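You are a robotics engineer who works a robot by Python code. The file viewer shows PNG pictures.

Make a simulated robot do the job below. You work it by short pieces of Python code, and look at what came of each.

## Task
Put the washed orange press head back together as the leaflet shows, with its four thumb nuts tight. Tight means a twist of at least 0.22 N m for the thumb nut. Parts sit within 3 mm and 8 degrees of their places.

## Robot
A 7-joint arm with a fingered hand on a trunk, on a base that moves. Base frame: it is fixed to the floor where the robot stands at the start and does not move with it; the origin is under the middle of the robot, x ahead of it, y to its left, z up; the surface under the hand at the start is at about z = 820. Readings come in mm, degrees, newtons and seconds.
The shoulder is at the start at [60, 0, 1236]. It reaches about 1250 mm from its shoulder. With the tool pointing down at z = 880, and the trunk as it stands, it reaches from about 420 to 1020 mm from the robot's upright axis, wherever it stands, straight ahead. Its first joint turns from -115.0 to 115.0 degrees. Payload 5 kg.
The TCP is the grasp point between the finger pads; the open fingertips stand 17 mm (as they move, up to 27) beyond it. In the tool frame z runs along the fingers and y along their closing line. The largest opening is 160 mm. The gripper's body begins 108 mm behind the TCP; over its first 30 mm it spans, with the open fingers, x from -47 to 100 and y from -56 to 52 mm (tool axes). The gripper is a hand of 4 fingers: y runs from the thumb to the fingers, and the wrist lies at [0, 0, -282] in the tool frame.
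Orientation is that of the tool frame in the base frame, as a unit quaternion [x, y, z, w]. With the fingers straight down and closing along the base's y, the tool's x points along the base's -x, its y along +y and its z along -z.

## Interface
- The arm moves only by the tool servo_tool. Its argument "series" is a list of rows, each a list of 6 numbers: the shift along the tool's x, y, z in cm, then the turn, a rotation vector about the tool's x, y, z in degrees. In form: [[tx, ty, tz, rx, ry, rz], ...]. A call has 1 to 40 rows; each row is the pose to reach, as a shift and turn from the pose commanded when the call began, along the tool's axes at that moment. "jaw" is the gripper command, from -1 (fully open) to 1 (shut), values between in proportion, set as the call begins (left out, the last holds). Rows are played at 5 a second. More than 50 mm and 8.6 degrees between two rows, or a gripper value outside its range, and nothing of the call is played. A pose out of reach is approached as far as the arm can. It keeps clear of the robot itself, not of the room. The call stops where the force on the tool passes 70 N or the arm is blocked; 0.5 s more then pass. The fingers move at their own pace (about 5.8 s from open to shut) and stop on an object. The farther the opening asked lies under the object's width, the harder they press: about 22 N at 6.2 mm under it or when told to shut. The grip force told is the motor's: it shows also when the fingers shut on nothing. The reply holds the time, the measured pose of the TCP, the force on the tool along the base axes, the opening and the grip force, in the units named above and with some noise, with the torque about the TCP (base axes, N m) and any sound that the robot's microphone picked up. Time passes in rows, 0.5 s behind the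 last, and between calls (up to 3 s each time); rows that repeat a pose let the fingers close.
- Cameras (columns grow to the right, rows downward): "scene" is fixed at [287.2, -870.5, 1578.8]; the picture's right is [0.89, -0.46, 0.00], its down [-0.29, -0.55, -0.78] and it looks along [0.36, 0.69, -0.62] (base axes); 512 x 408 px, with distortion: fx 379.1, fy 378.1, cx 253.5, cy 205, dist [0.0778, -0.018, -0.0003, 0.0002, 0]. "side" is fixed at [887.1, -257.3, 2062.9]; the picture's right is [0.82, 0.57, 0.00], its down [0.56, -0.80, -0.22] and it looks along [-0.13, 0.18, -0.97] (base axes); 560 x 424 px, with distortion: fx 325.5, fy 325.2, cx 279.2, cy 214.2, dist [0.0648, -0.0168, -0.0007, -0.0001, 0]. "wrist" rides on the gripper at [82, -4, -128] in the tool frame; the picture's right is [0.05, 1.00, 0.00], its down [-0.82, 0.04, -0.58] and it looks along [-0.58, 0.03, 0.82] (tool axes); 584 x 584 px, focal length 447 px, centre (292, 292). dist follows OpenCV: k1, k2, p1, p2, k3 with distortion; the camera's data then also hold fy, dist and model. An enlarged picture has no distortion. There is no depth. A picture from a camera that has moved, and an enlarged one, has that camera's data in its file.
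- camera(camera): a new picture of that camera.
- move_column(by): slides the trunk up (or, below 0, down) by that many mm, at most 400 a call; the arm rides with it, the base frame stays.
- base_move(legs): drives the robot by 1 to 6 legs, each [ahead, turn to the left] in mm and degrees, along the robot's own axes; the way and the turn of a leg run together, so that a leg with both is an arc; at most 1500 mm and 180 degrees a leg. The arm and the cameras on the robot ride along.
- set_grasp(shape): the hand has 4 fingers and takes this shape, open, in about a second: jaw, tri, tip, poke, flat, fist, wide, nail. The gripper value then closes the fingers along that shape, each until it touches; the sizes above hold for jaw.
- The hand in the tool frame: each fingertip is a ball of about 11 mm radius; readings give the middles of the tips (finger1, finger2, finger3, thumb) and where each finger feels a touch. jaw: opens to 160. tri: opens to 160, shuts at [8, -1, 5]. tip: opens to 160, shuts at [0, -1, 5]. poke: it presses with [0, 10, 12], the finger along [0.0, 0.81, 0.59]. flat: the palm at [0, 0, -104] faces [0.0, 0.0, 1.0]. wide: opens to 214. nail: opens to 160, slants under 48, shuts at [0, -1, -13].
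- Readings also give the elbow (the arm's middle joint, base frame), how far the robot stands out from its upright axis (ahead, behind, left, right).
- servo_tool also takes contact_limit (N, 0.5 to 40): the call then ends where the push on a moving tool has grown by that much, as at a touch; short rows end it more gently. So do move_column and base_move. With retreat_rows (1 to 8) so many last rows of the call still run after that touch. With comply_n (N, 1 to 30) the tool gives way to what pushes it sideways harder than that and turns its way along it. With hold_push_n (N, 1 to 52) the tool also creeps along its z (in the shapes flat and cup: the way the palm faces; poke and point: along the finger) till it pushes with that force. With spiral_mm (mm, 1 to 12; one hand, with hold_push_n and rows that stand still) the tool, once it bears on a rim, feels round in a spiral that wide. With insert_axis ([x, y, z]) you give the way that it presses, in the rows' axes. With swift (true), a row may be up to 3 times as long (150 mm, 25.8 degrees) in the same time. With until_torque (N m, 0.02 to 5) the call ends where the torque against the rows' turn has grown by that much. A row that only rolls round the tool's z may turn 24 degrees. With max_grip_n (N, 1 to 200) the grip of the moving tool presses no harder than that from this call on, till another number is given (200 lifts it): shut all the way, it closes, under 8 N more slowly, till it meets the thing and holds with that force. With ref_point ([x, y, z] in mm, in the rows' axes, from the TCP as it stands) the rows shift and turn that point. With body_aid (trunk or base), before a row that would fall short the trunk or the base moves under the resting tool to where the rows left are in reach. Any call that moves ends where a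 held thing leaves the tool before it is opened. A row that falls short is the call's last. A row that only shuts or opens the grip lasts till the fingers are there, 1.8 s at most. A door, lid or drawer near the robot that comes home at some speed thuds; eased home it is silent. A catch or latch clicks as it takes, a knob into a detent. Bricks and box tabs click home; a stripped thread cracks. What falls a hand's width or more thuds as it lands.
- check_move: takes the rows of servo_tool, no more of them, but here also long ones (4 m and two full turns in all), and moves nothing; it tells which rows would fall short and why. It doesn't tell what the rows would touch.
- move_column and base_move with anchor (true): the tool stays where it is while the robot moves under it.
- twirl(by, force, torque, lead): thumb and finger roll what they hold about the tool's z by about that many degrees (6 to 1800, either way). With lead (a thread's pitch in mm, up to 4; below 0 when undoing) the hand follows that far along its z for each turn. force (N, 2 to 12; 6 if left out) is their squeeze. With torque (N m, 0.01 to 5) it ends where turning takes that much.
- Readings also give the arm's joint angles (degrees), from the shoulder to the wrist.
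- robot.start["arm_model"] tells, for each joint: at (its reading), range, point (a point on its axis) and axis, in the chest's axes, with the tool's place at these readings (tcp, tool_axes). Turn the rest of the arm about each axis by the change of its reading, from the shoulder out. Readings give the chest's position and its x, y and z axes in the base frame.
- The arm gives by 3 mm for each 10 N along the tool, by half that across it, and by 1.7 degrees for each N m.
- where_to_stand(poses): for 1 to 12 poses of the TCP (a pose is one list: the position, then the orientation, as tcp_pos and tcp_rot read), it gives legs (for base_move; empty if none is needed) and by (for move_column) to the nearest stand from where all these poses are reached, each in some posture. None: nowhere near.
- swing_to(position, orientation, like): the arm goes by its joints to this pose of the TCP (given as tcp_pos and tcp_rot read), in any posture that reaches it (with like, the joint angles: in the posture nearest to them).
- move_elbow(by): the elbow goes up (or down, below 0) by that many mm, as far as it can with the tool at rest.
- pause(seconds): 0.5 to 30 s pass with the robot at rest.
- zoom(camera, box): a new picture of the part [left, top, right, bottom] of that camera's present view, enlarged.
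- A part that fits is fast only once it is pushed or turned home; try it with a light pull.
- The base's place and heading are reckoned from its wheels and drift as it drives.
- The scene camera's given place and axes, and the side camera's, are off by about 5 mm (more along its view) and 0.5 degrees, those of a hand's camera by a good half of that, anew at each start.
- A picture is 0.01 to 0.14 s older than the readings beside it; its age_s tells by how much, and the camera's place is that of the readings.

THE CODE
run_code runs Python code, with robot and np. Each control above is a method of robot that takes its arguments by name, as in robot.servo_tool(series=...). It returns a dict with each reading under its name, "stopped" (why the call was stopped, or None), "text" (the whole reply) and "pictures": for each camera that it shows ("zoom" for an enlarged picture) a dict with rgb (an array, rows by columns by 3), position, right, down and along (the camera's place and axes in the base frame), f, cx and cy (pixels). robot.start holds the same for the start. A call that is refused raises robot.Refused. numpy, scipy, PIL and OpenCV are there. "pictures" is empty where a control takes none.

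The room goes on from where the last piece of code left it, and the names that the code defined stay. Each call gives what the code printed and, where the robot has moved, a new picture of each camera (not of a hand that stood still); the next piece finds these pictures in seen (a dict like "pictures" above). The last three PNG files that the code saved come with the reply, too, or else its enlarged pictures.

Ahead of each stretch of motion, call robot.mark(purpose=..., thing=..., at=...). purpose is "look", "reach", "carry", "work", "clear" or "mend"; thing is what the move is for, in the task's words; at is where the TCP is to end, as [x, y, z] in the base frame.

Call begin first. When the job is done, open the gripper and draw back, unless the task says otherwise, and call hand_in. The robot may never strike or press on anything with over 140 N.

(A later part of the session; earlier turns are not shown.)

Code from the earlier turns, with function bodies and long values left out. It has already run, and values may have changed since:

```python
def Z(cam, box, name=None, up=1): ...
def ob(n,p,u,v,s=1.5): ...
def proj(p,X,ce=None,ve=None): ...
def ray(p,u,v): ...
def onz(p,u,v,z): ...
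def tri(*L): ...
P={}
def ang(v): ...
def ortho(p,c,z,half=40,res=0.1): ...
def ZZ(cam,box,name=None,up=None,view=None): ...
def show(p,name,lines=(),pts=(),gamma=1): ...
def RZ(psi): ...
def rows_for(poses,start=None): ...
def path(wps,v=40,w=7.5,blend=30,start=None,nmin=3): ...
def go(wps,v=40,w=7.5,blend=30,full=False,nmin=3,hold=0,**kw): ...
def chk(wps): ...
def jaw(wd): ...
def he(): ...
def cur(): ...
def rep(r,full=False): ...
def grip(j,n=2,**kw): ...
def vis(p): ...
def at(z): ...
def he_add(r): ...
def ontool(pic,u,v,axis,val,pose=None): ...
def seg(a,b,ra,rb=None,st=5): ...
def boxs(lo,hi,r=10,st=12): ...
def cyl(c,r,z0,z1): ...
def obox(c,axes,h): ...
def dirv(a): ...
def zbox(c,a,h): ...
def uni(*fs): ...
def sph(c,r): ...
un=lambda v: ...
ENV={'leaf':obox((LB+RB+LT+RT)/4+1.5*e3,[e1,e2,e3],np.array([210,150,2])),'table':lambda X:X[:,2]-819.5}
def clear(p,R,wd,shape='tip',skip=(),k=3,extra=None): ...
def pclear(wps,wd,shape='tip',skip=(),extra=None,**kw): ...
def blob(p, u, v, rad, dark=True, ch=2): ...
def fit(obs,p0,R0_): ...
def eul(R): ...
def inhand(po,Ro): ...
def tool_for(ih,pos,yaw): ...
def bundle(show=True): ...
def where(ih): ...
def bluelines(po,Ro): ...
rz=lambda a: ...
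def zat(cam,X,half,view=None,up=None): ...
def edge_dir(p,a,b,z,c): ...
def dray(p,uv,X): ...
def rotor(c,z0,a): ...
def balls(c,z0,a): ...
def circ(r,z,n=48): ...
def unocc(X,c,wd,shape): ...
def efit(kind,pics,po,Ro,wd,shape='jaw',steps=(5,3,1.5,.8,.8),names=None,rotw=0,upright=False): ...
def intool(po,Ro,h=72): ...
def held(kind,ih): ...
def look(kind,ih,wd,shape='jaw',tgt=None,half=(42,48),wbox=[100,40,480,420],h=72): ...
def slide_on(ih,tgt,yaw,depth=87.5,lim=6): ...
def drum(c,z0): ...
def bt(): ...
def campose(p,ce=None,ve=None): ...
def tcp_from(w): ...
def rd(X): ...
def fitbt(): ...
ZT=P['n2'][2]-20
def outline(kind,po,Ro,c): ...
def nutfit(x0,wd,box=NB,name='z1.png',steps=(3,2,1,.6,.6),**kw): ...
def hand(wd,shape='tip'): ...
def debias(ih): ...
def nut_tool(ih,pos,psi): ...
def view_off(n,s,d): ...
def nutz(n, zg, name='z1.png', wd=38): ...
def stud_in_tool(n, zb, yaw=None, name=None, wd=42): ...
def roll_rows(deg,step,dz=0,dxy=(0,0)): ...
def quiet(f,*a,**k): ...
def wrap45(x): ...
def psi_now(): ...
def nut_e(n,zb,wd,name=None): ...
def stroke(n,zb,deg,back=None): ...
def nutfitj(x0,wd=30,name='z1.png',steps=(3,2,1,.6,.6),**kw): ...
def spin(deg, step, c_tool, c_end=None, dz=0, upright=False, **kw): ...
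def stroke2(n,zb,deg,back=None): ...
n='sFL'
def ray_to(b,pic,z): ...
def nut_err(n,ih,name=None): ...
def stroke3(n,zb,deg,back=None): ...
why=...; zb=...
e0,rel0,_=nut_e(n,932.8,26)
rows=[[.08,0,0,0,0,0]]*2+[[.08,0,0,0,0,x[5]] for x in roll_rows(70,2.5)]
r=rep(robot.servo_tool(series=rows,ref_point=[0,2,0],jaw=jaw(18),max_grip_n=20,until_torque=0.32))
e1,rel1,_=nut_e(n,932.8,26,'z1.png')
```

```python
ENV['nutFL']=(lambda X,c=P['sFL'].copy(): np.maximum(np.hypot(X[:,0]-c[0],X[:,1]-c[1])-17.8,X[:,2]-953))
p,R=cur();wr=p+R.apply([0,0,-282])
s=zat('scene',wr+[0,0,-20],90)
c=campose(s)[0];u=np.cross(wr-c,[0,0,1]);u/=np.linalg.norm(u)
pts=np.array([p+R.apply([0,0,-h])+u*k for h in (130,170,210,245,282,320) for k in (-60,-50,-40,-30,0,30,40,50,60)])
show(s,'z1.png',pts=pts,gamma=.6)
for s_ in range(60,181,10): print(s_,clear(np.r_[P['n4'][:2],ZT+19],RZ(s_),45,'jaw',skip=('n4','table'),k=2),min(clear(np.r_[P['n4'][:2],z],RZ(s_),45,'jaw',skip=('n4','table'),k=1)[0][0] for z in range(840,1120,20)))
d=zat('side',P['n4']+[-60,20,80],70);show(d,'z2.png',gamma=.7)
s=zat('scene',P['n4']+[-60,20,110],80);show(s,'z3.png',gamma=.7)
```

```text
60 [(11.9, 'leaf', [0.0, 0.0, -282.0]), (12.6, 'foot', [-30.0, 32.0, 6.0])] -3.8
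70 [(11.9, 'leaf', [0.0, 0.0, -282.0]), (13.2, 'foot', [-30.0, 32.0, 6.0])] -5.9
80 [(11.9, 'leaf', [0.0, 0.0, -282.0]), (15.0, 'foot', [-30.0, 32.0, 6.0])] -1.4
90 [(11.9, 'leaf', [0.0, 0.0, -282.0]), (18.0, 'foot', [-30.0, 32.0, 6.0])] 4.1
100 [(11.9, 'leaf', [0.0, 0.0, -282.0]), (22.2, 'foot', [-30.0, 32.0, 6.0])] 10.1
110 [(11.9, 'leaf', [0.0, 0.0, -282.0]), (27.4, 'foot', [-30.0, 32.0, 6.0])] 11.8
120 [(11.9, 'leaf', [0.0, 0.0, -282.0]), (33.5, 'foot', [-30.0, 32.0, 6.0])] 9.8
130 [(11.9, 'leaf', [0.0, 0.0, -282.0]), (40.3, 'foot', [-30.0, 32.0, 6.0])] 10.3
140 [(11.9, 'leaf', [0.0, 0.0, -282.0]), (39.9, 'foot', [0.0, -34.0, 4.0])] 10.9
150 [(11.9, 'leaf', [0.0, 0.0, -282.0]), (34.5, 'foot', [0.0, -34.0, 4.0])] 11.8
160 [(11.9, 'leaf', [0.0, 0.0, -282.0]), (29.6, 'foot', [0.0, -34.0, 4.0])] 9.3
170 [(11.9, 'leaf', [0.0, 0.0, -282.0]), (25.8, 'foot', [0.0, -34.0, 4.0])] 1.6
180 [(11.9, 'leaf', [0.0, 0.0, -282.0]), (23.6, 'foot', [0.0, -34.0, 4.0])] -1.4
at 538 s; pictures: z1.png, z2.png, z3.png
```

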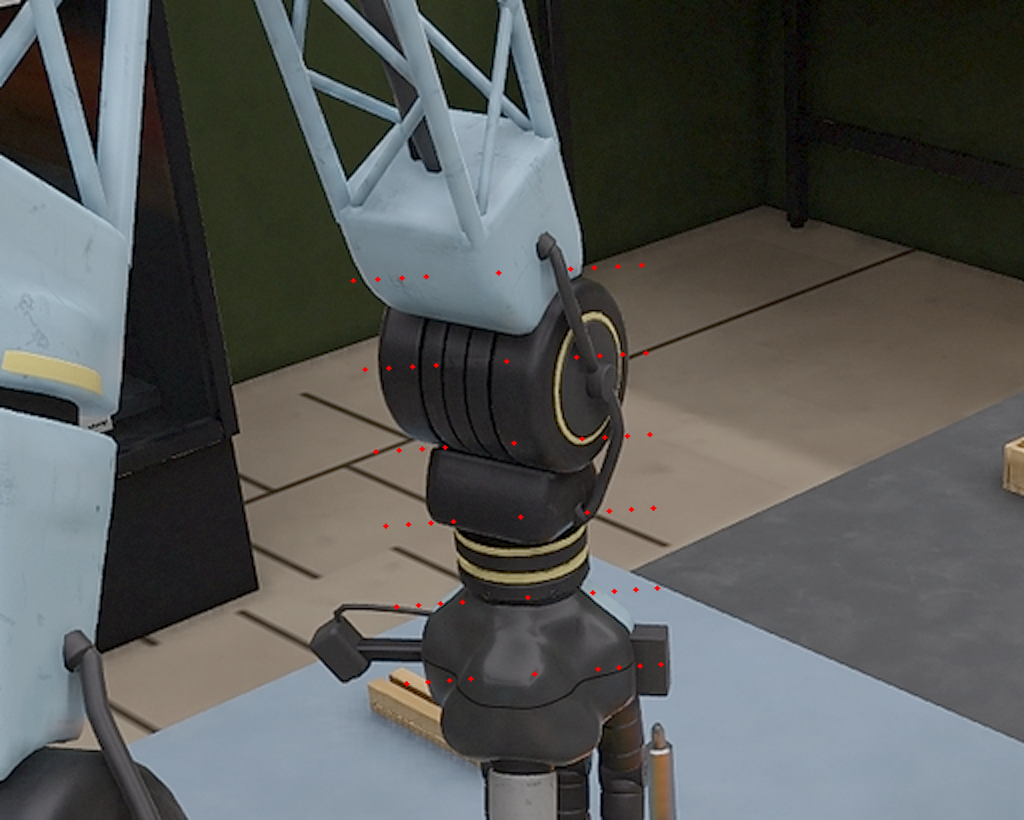

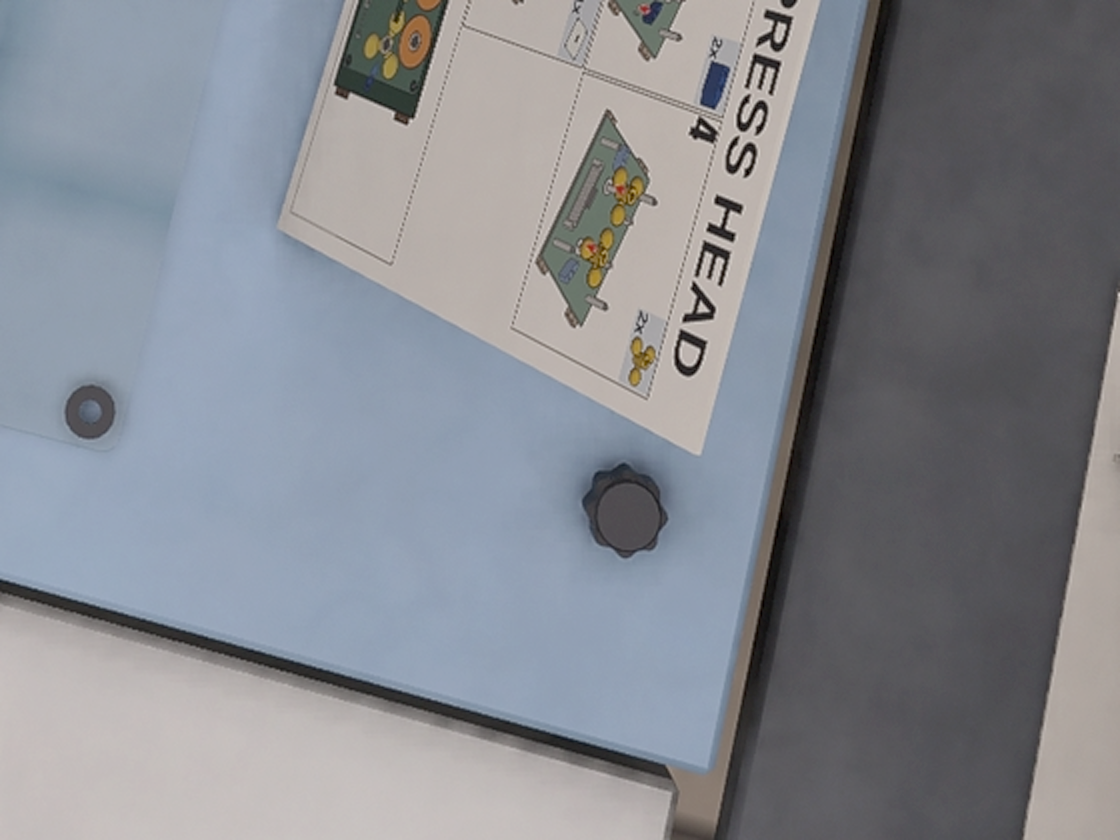

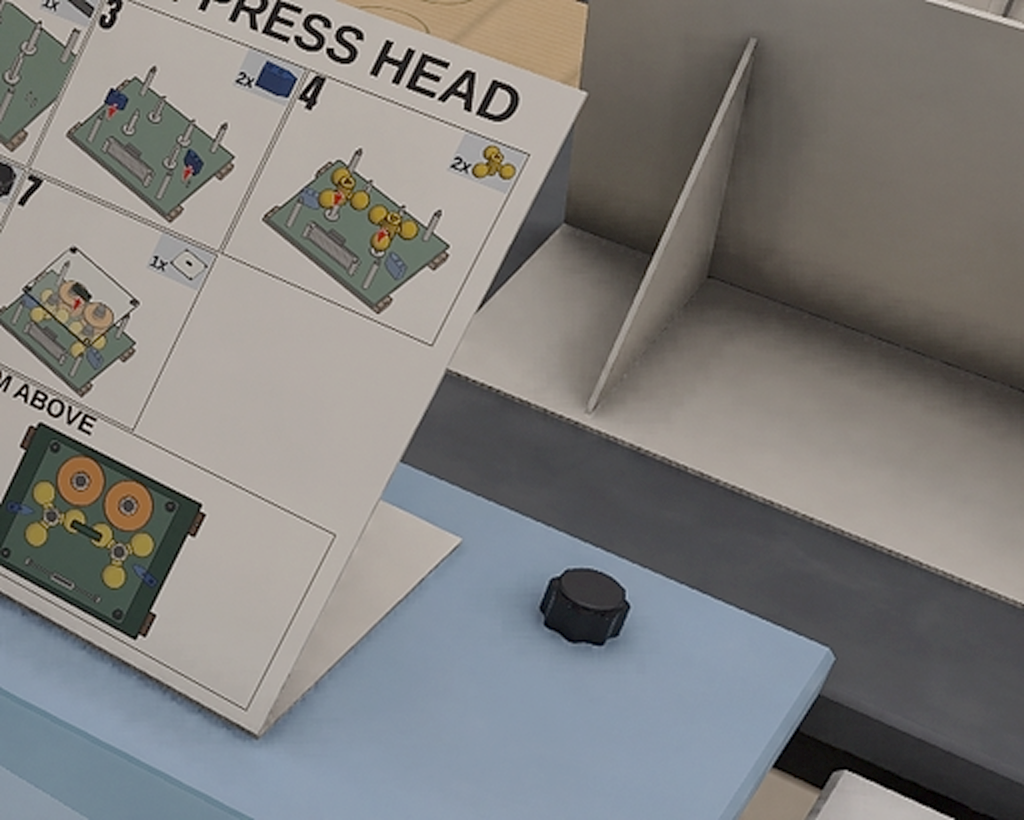

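```python
p,R=cur();nn=P['n4'].copy()
d=zat('side',P['n4'],47);s=zat('scene',P['n4'],45)
for yw in (10,30):
    a4=efit('nut',[s,d],np.r_[nn[:2],ZT],rz(yw),45,'jaw',steps=(2.5,1.5,.8,.8),upright=True)
for psi in (92,100,108):
    hov=np.r_[nn[:2],ZT+55]
    wps=[(p+[0,0,45],RZ(-31)),(p+[30,-30,88],RZ(-22)),([1000,-420,1030],RZ(psi-25)),([1150,-470,960],RZ(psi)),(hov+[3,-22,14],RZ(psi)),(hov,RZ(psi))]
    c=pclear(wps,45,'jaw',skip=('nutFL','sFL','rotL'))
    po=path(wps+[(hov-[0,0,36],RZ(psi))]);print(psi,len(po),robot.check_move(series=rows_for(po))['text'])
print([clear(*x,45,'jaw',skip=[k for k in ENV if k!='leaf'],k=1)[0][0] for x in po])
```

```text
efit n [175, 202] med mm 0.16 pos [1158.91 -375.68  821.26] eul [28.19  0.01  0.07]
efit n [174, 204] med mm 0.16 pos [1158.86 -375.65  821.23] eul [29.13  0.03  0.04]
clear [('leaf', (8.0, [-40.0, 44.0, -175.0], [1159.0, -375.0, 876.0])), ('nutBL', (14.8, [-30.0, 48.0, -19.0], [578.0, 16.0, 960.0])), ('n4', (21.9, [0.0, 32.0, 6.0], [1159.0, -375.0, 876.0]))]
92 29 every row is in reach
fingertips at the last pose, as now bent (base frame): [[1140.0, -416.0, 835.0], [1127.0, -386.0, 832.0], [1140.0, -356.0, 836.0], [1178.0, -385.0, 835.0]]
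clear [('leaf', (10.5, [-40.0, 44.0, -175.0], [1159.0, -375.0, 876.0])), ('nutBL', (14.8, [-30.0, 48.0, -19.0], [578.0, 16.0, 960.0])), ('n4', (21.9, [0.0, 32.0, 6.0], [1159.0, -375.0, 876.0]))]
100 29 every row is in reach
fingertips at the last pose, as now bent (base frame): [[1145.0, -417.0, 835.0], [1127.0, -390.0, 832.0], [1136.0, -358.0, 836.0], [1177.0, -382.0, 835.0]]
clear [('nutBL', (14.8, [-30.0, 48.0, -19.0], [578.0, 16.0, 960.0])), ('leaf', (15.9, [-40.0, 44.0, -175.0], [1159.0, -375.0, 876.0])), ('n4', (21.9, [0.0, 32.0, 6.0], [1159.0, -375.0, 876.0]))]
108 29 would fall short: row 24, 25 (row 24: joint 7 at its end (1 is at the shoulder); short by 25.0 mm and 2.0 degrees; another posture of the arm reaches the last pose; with body_aid the robot looks for a place from which the rows are in reach)
fingertips at the last pose, as now bent (base frame): [[1149.0, -419.0, 835.0], [1128.0, -394.0, 832.0], [1132.0, -361.0, 836.0], [1177.0, -379.0, 835.0]]
[246.7, 256.1, 263.8, 262.1, 251.1, 237.1, 223.7, 210.8, 198.4, 186.5, 174.9, 163.7, 152.7, 133.9, 115.5, 97.3, 82.1, 79.2, 82.0, 69.8, 68.9, 78.0, 83.8, 72.2, 49.0, 31.4, 17.7, 14.5, 11.9]
at 538 s; pictures: scene, wrist, side, 735_zoom.png, 737_zoom.png
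```

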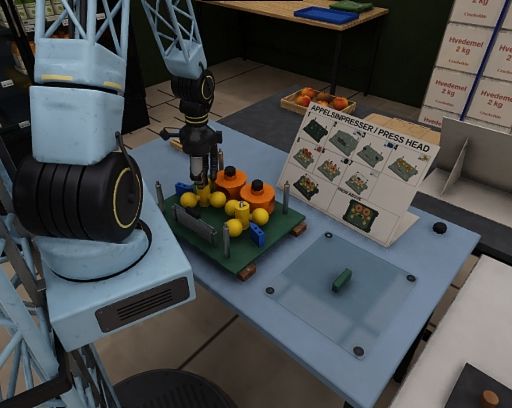

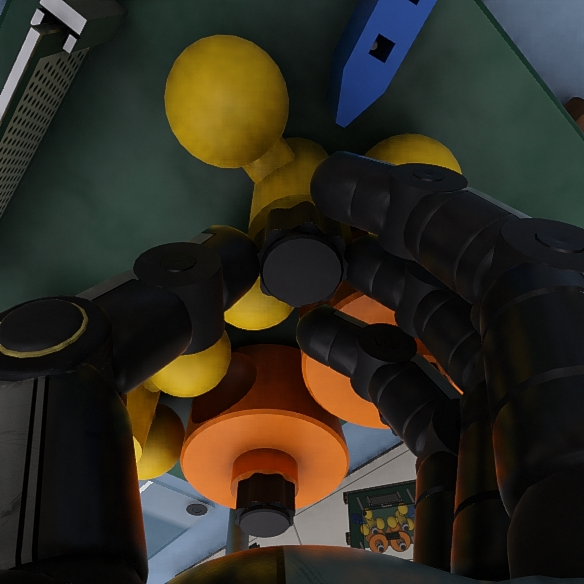

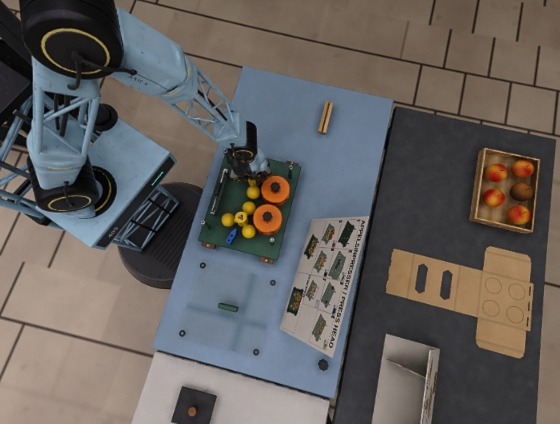

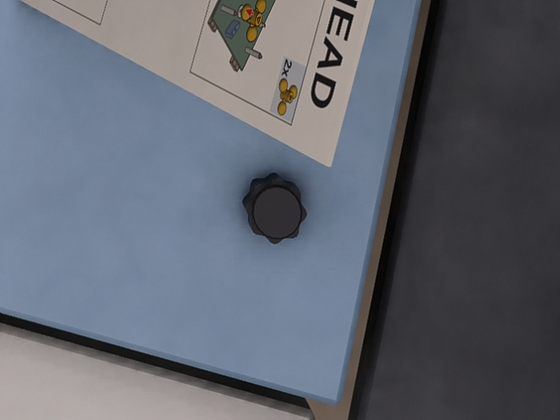

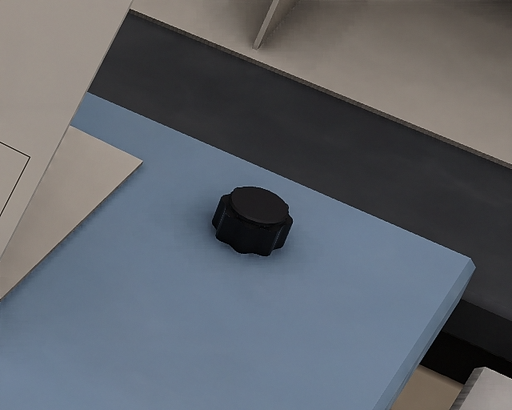

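```python
psi=95
hov=np.r_[a4[0][:2]+[2,-12],ZT+47]
wps=[(p+[0,0,45],RZ(-31)),(p+[30,-30,88],RZ(-22)),([980,-400,1030],RZ(psi-28)),([1135,-460,950],RZ(psi-8)),(hov+[0,-22,22],RZ(psi)),(hov,RZ(psi))]
c=pclear(wps,45,'jaw',skip=('nutFL','sFL','rotL'))
po=path(wps);t_=robot.check_move(series=rows_for(po))['text'];print(len(po),t_)
if c>10 and t_.startswith('every'):
    robot.mark(purpose='clear',thing='thumb nut on the left rotor',at=rd(p))
    grip(jaw(45),1,max_grip_n=20)
    robot.mark(purpose='reach',thing='fourth thumb nut',at=rd(np.r_[nn[:2],ZT+19]))
    r=go(wps)
    w=ZZ('wrist',[140,110,440,410],view=50,up=1.75);a=efit('nut',[w],*a4,45,'jaw',steps=(5,3,2,1,.6,.6),upright=True,names=['z1.png']);intool(*a,20);print(r['joint angles'],r['elbow'])
    d=zat('side',[1130,-350,1080],70);show(d,'z2.png',gamma=.7)
    s=zat('scene',[1130,-350,1020],80);show(s,'z3.png',gamma=.7)
```

```text
clear [('nutBL', (14.8, [-30.0, 48.0, -19.0], [578.0, 16.0, 960.0])), ('n4', (16.2, [0.0, 32.0, 6.0], [1161.0, -388.0, 868.0])), ('leaf', (20.6, [-40.0, 44.0, -175.0], [1161.0, -388.0, 868.0]))]
27 every row is in reach
fingertips at the last pose, as now bent (base frame): [[1143.0, -429.0, 863.0], [1128.0, -400.0, 860.0], [1140.0, -369.0, 864.0], [1179.0, -396.0, 863.0]]
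t 539.1 pos [577.2   16.43 950.51] yaw,ty,tx [-32.52   0.27   0.89] F [0.49, -1.04, 0.66] T [0.03, -0.02, 0.04] w 44.7 g 0.0 stop None
t 545.0 pos [1161.01 -385.94  869.31] yaw,ty,tx [95.29  0.19  0.02] F [-0.7, 0.0, -0.2] T [0.01, 0.0, 0.0] w 45.0 g 0.2 stop None
efit n [180] med mm 0.1 pos [1157.68 -376.19  822.5 ] eul [29.35 -0.01 -0.08]
top in tool [-10.03   2.33  26.83] axis [-0.11  0.19]
[16.6, 73.2, 31.8, 54.1, -35.3, 60.9, -172.0] [746.5, -464.0, 1346.0]
at 545 s; pictures: scene, wrist, side, z1.png, z2.png, z3.png
```

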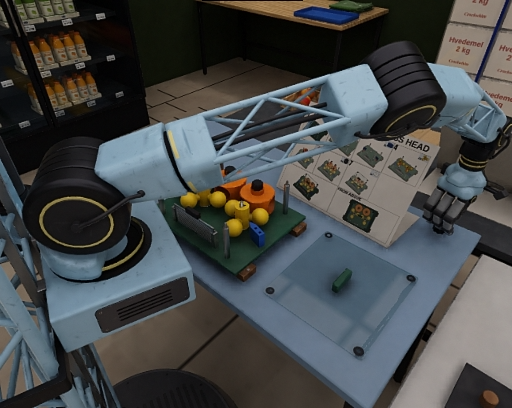

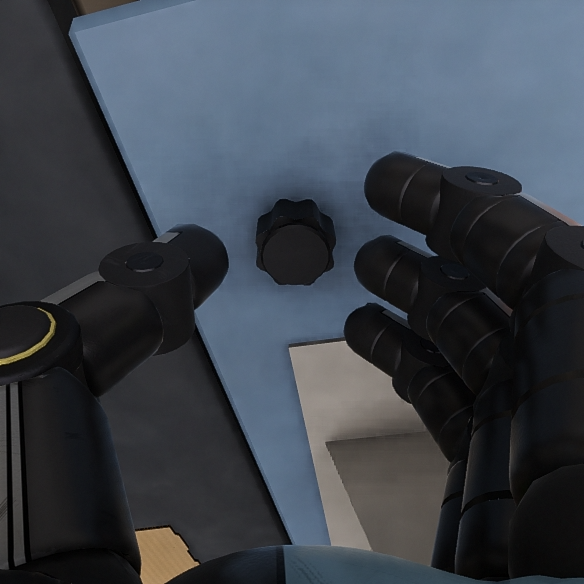

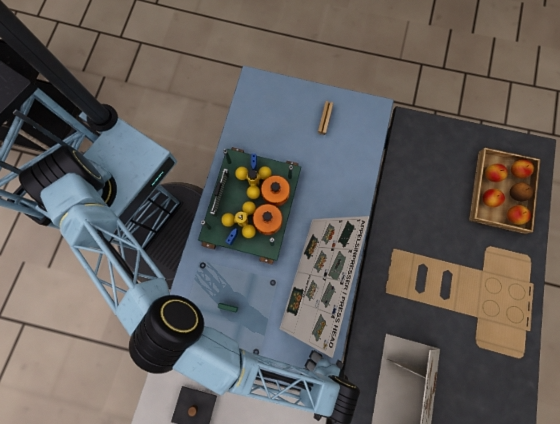

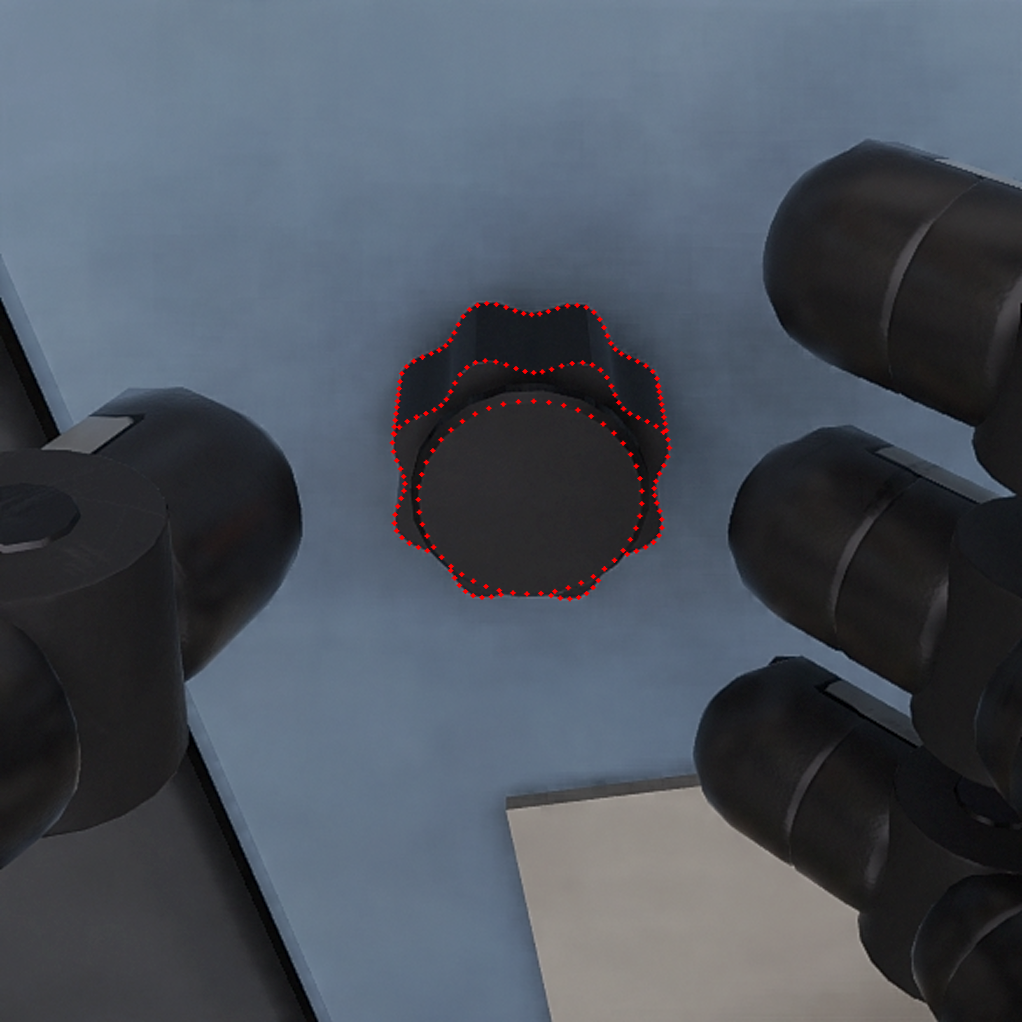

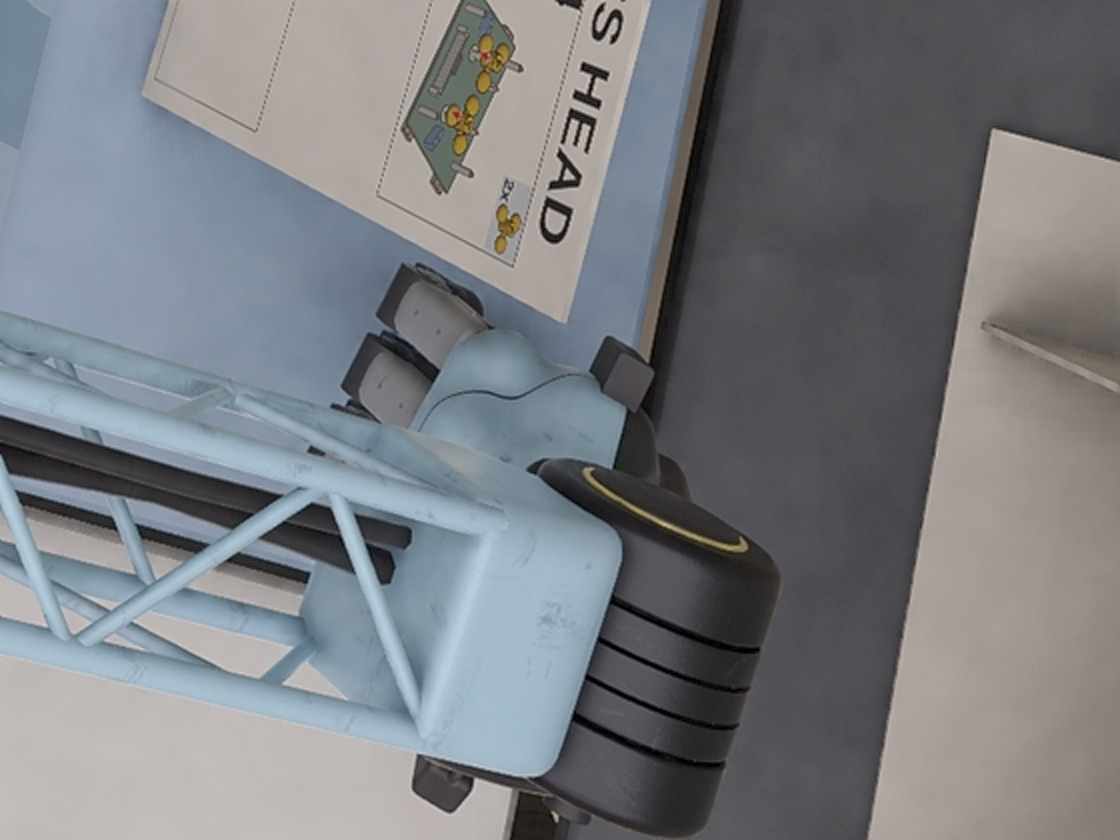

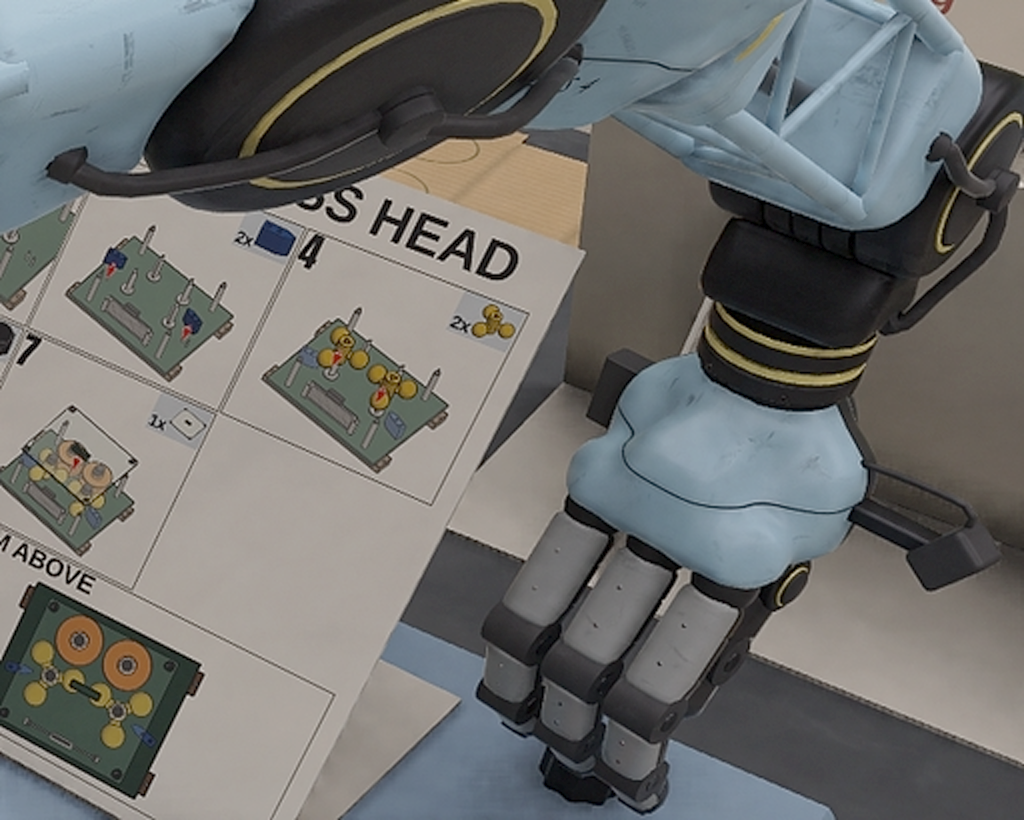

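```python
psi=91
tg=np.r_[a[0][:2],a[0][2]+19]-RZ(psi).apply([0,-.3,0])
r=go([(tg+[0,-1,12],RZ(92.5)),(tg,RZ(psi))],v=12,w=5,nmin=5,blend=6)
a=stud_in_tool('n4',ZT,wd=45);intool(*a,20)
p,R=cur();e=R.inv().apply(a[0]-p);print(e)
if abs(e[0])<3 and abs(e[1])<3 and 17<e[2]<22:
    c=np.where(np.abs(e-[0,-.3,18.8])>.7,(e-[0,-.3,18.8])*.08,0)
    r=rep(robot.servo_tool(series=[[float(c[0]),float(c[1]),float(c[2]),0,0,0]]*4,jaw=jaw(24),max_grip_n=6));print(r['fingertips'],r.get('touch'))
    a=nutfitj(a)
```

```text
t 546.3 pos [1157.63 -375.23  840.38] yaw,ty,tx [91.15 -0.25  0.25] F [-0.3, -0.5, 0.4] T [0.0, 0.03, -0.01] w 45.0 g 0.1 stop None
efit n [181] med mm 0.1 pos [1157.67 -375.17  820.77] eul [29.46 -0.02 -0.07]
top in tool [-0.08 -0.03 -0.39] axis [-0.32 -0.24]
[ 0.03  0.05 19.61]
t 547.9 pos [1157.85 -376.5   839.67] yaw,ty,tx [91.15 -0.17  0.16] F [-0.03, 0.17, -0.01] T [-0.02, -0.02, 0.0] w 28.8 g 5.5 stop None
   touch [None, [-1.3, 18.0, 5.7], None, [0.9, -14.2, 4.2]]
[[29.8, 22.8, 6.0], [-0.7, 27.6, 6.0], [-29.5, 23.2, 5.1], [-0.5, -24.7, 4.2]] [None, [-1.3, 18.0, 5.7], None, [0.9, -14.2, 4.2]]
efit n [159] med mm 0.09 pos [1156.07 -376.79  822.05] eul [28.7  -1.29 -1.04]
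top in tool [-0.12  2.22 -2.38] axis [-1.23  1.09]
at 548 s; pictures: scene, wrist, side, z1.png
```

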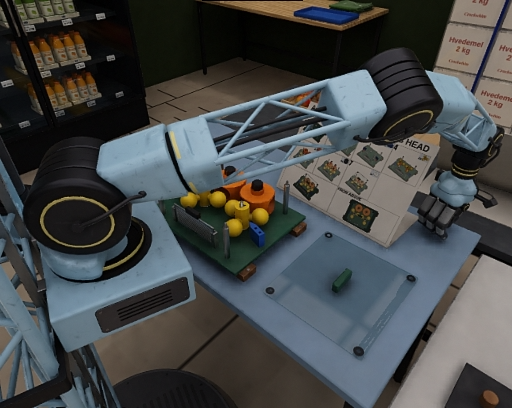

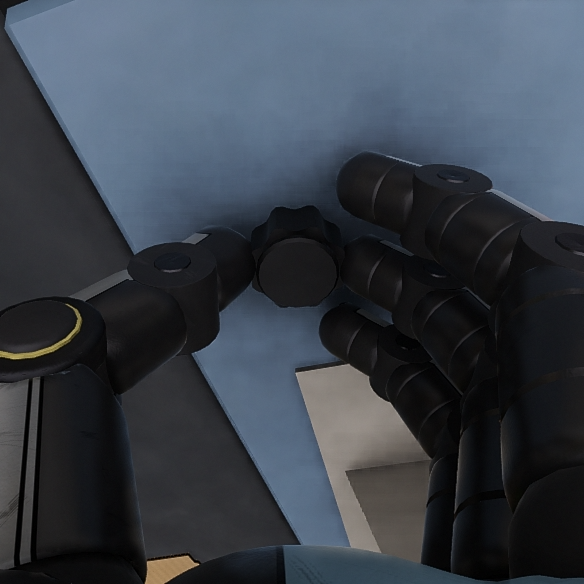

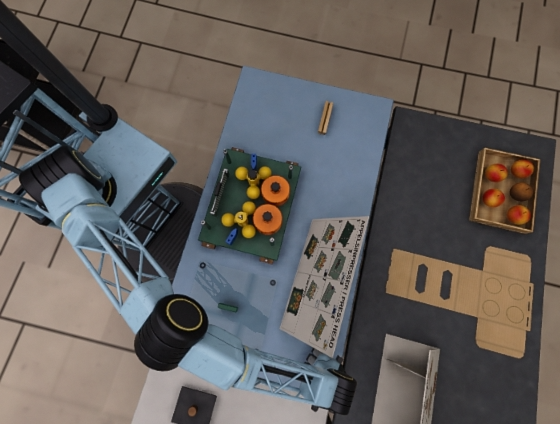

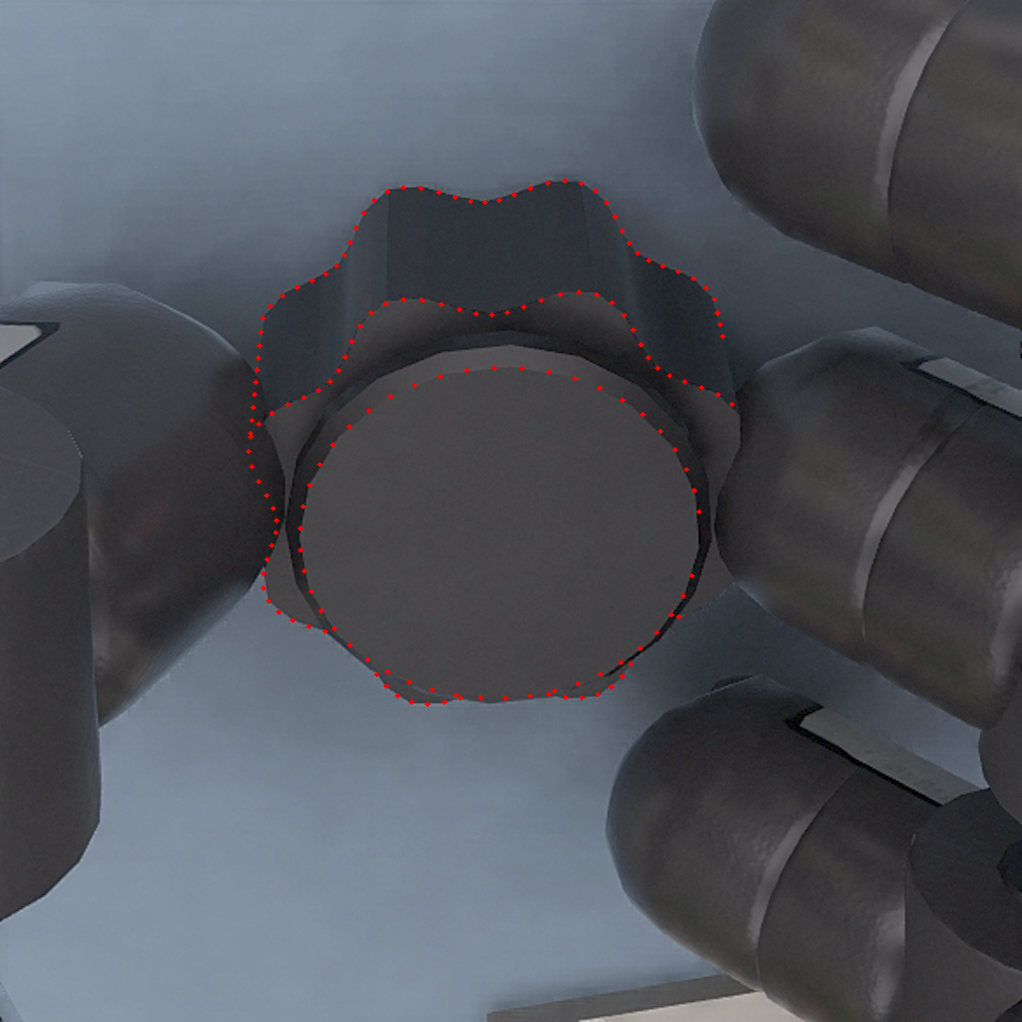

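```python
del ENV['n4']
ih=debias(inhand(*a))
n='sFR';psi=72
tp,tR=nut_tool(ih,P[n]+[0,0,8],psi)
p,R=cur()
wps=[(p+[0,-6,25],RZ(90)),(p+[-5,-50,70],RZ(86)),([1110,-465,960],RZ(82)),([960,-400,1030],RZ(79)),(np.r_[tp[0]+25,tp[1]-20,1042],RZ(73)),(tp+[0,0,35],tR),(tp,tR)]
c=pclear(wps,30,'jaw',skip=('table',n,'rotR'),extra=np.array([[0,0,8,20.]]))
po=path(wps);t_=robot.check_move(series=rows_for(po))['text'];print(len(po),t_)
if c>10 and t_.startswith('every'):
    robot.mark(purpose='carry',thing='fourth thumb nut to the right rotor stud',at=rd(tp-[0,0,17]))
    r=go(wps);print(r['joint angles'],r["joints allow a turn about the tool's z of"])
    e,a=nut_err(n,ih,'z1.png')
```

```text
clear [('leaf', (16.8, [0.0, 0.0, -282.0], [1158.0, -378.0, 847.0])), ('foot', (25.4, [-30.0, 25.0, 6.0], [1158.0, -378.0, 847.0])), ('nutBR', (42.6, [0.0, -48.0, -39.0], [637.0, -131.0, 974.0]))]
24 every row is in reach
fingertips at the last pose, as now bent (base frame): [[607.0, -153.0, 967.0], [612.0, -124.0, 967.0], [626.0, -97.0, 968.0], [662.0, -140.0, 969.0]]
t 553.2 pos [ 639.31 -126.96  974.97] yaw,ty,tx [72.01  0.98  0.48] F [0.5, 0.2, -1.0] T [0.02, -0.02, 0.03] w 28.6 g 5.4 stop None
   touch [None, [-0.9, 18.1, 6.1], None, [0.4, -13.9, 4.5]]
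[-2.4, 26.4, 30.4, 137.5, -32.0, 23.3, -101.2] [360.0, -110.0]
scene [2.06 3.14 9.16] wrist [2.68 3.32 9.16] tilt [0.48 0.09]
at 553 s; pictures: scene, wrist, side, z1.png, z2.png
```

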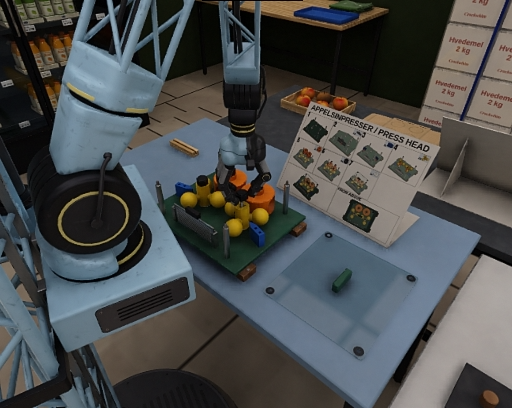

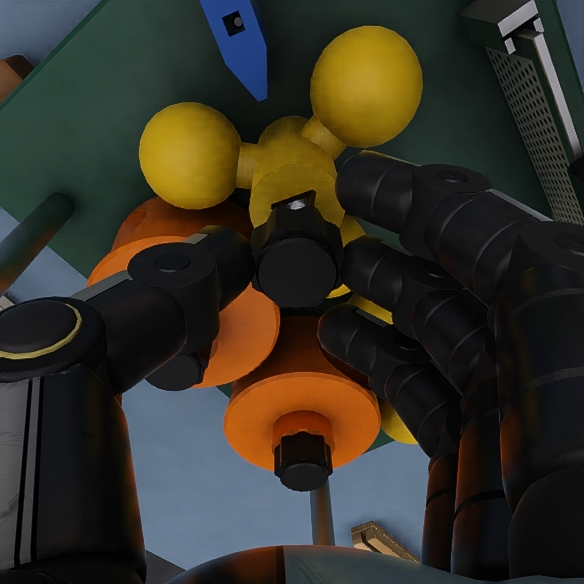

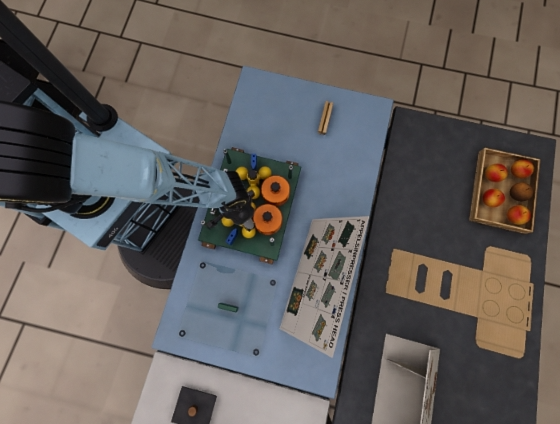

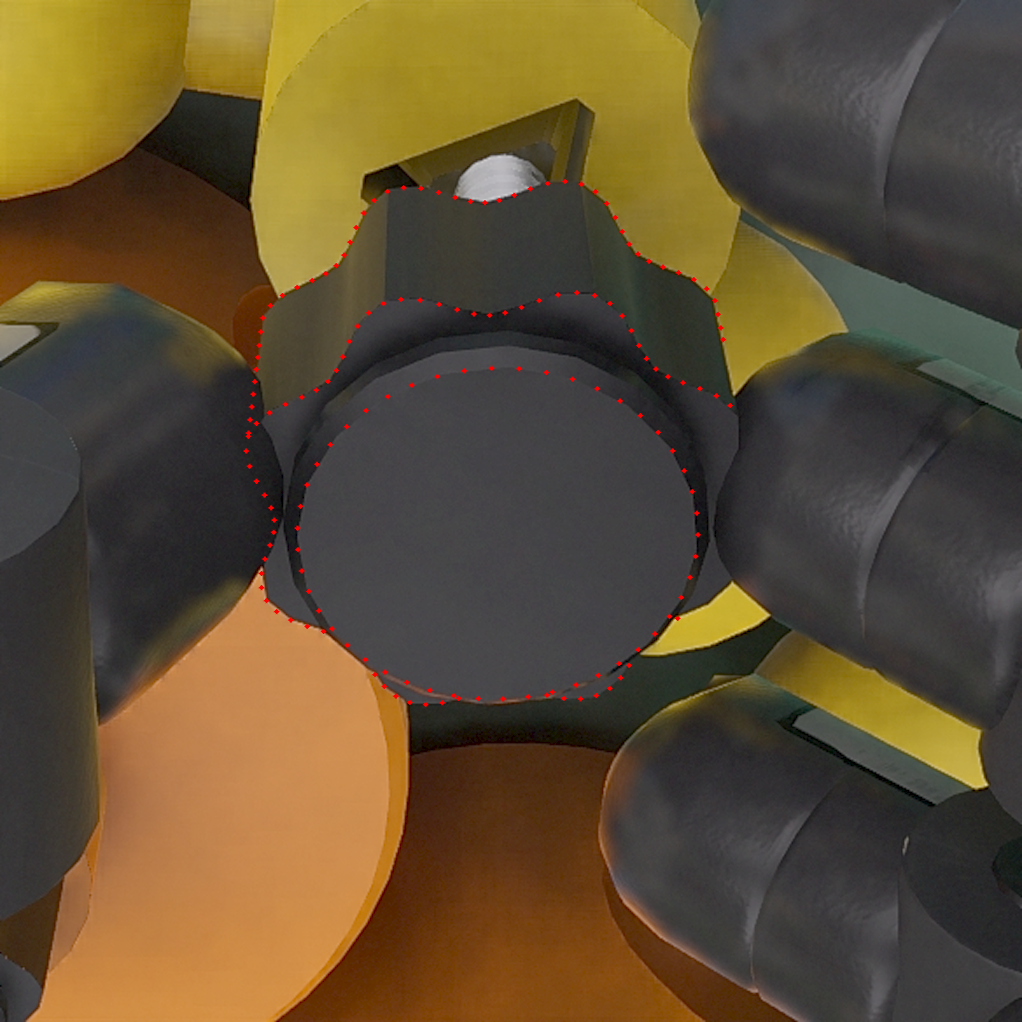

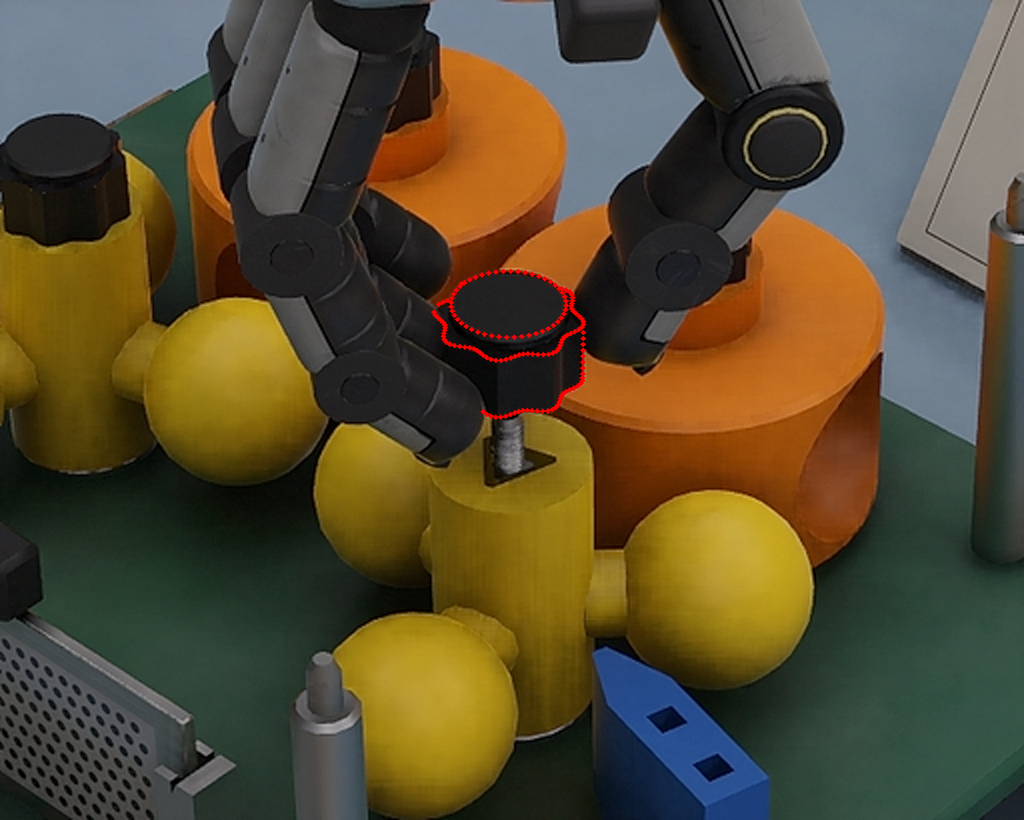

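```python
ih=debias(inhand(*a))
tp,tR=nut_tool(ih,where(ih)[0]-e+[0,0,2.5],psi_now())
r=go([(tp,tR)],v=4,nmin=3)
e,a=nut_err(n,ih)
if np.linalg.norm(e[:2])<2.2 and e[2]>1:
    p,R=cur();q=p-np.r_[e[:2],0]
    r=go([(q-[0,0,.8],R),(q-[0,0,e[2]+10.5],R)],v=1.2,blend=.5,contact_limit=2)
    e,a=nut_err(n,ih,'z1.png')
```

```text
t 554.3 pos [ 636.24 -130.19  966.81] yaw,ty,tx [71.97  0.65  0.21] F [-0.9, -0.3, 0.2] T [0.0, 0.01, 0.01] w 28.6 g 6.1 stop None
   touch [None, [-0.6, 18.5, 5.9], None, [0.1, -13.9, 4.4]]
scene [-1.27  0.11  1.23] wrist [-0.86  0.48  1.23] tilt [ 0.17 -0.19]
t 557.2 pos [ 636.32 -130.66  957.15] yaw,ty,tx [71.87  0.67  0.1 ] F [-0.9, -0.5, -0.4] T [0.01, 0.01, 0.0] w 27.8 g 5.8 stop stopped in row 12: the force on the tool changed by as much as was asked; the commanded pose now lies on the row's line, as far along as the tool got
   touch [None, [-1.3, 19.4, 6.8], None, [1.8, -14.3, 4.4]]
   stopped in row 12 the force on the tool changed by as much as was asked; the commanded pose now lies on the row's line, as far along as the tool got
scene [-0.52 -0.47 -9.23] wrist [ 0.12 -0.15 -9.23] tilt [-0.11 -0.11]
at 557 s; pictures: scene, wrist, side, z1.png, z2.png
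```

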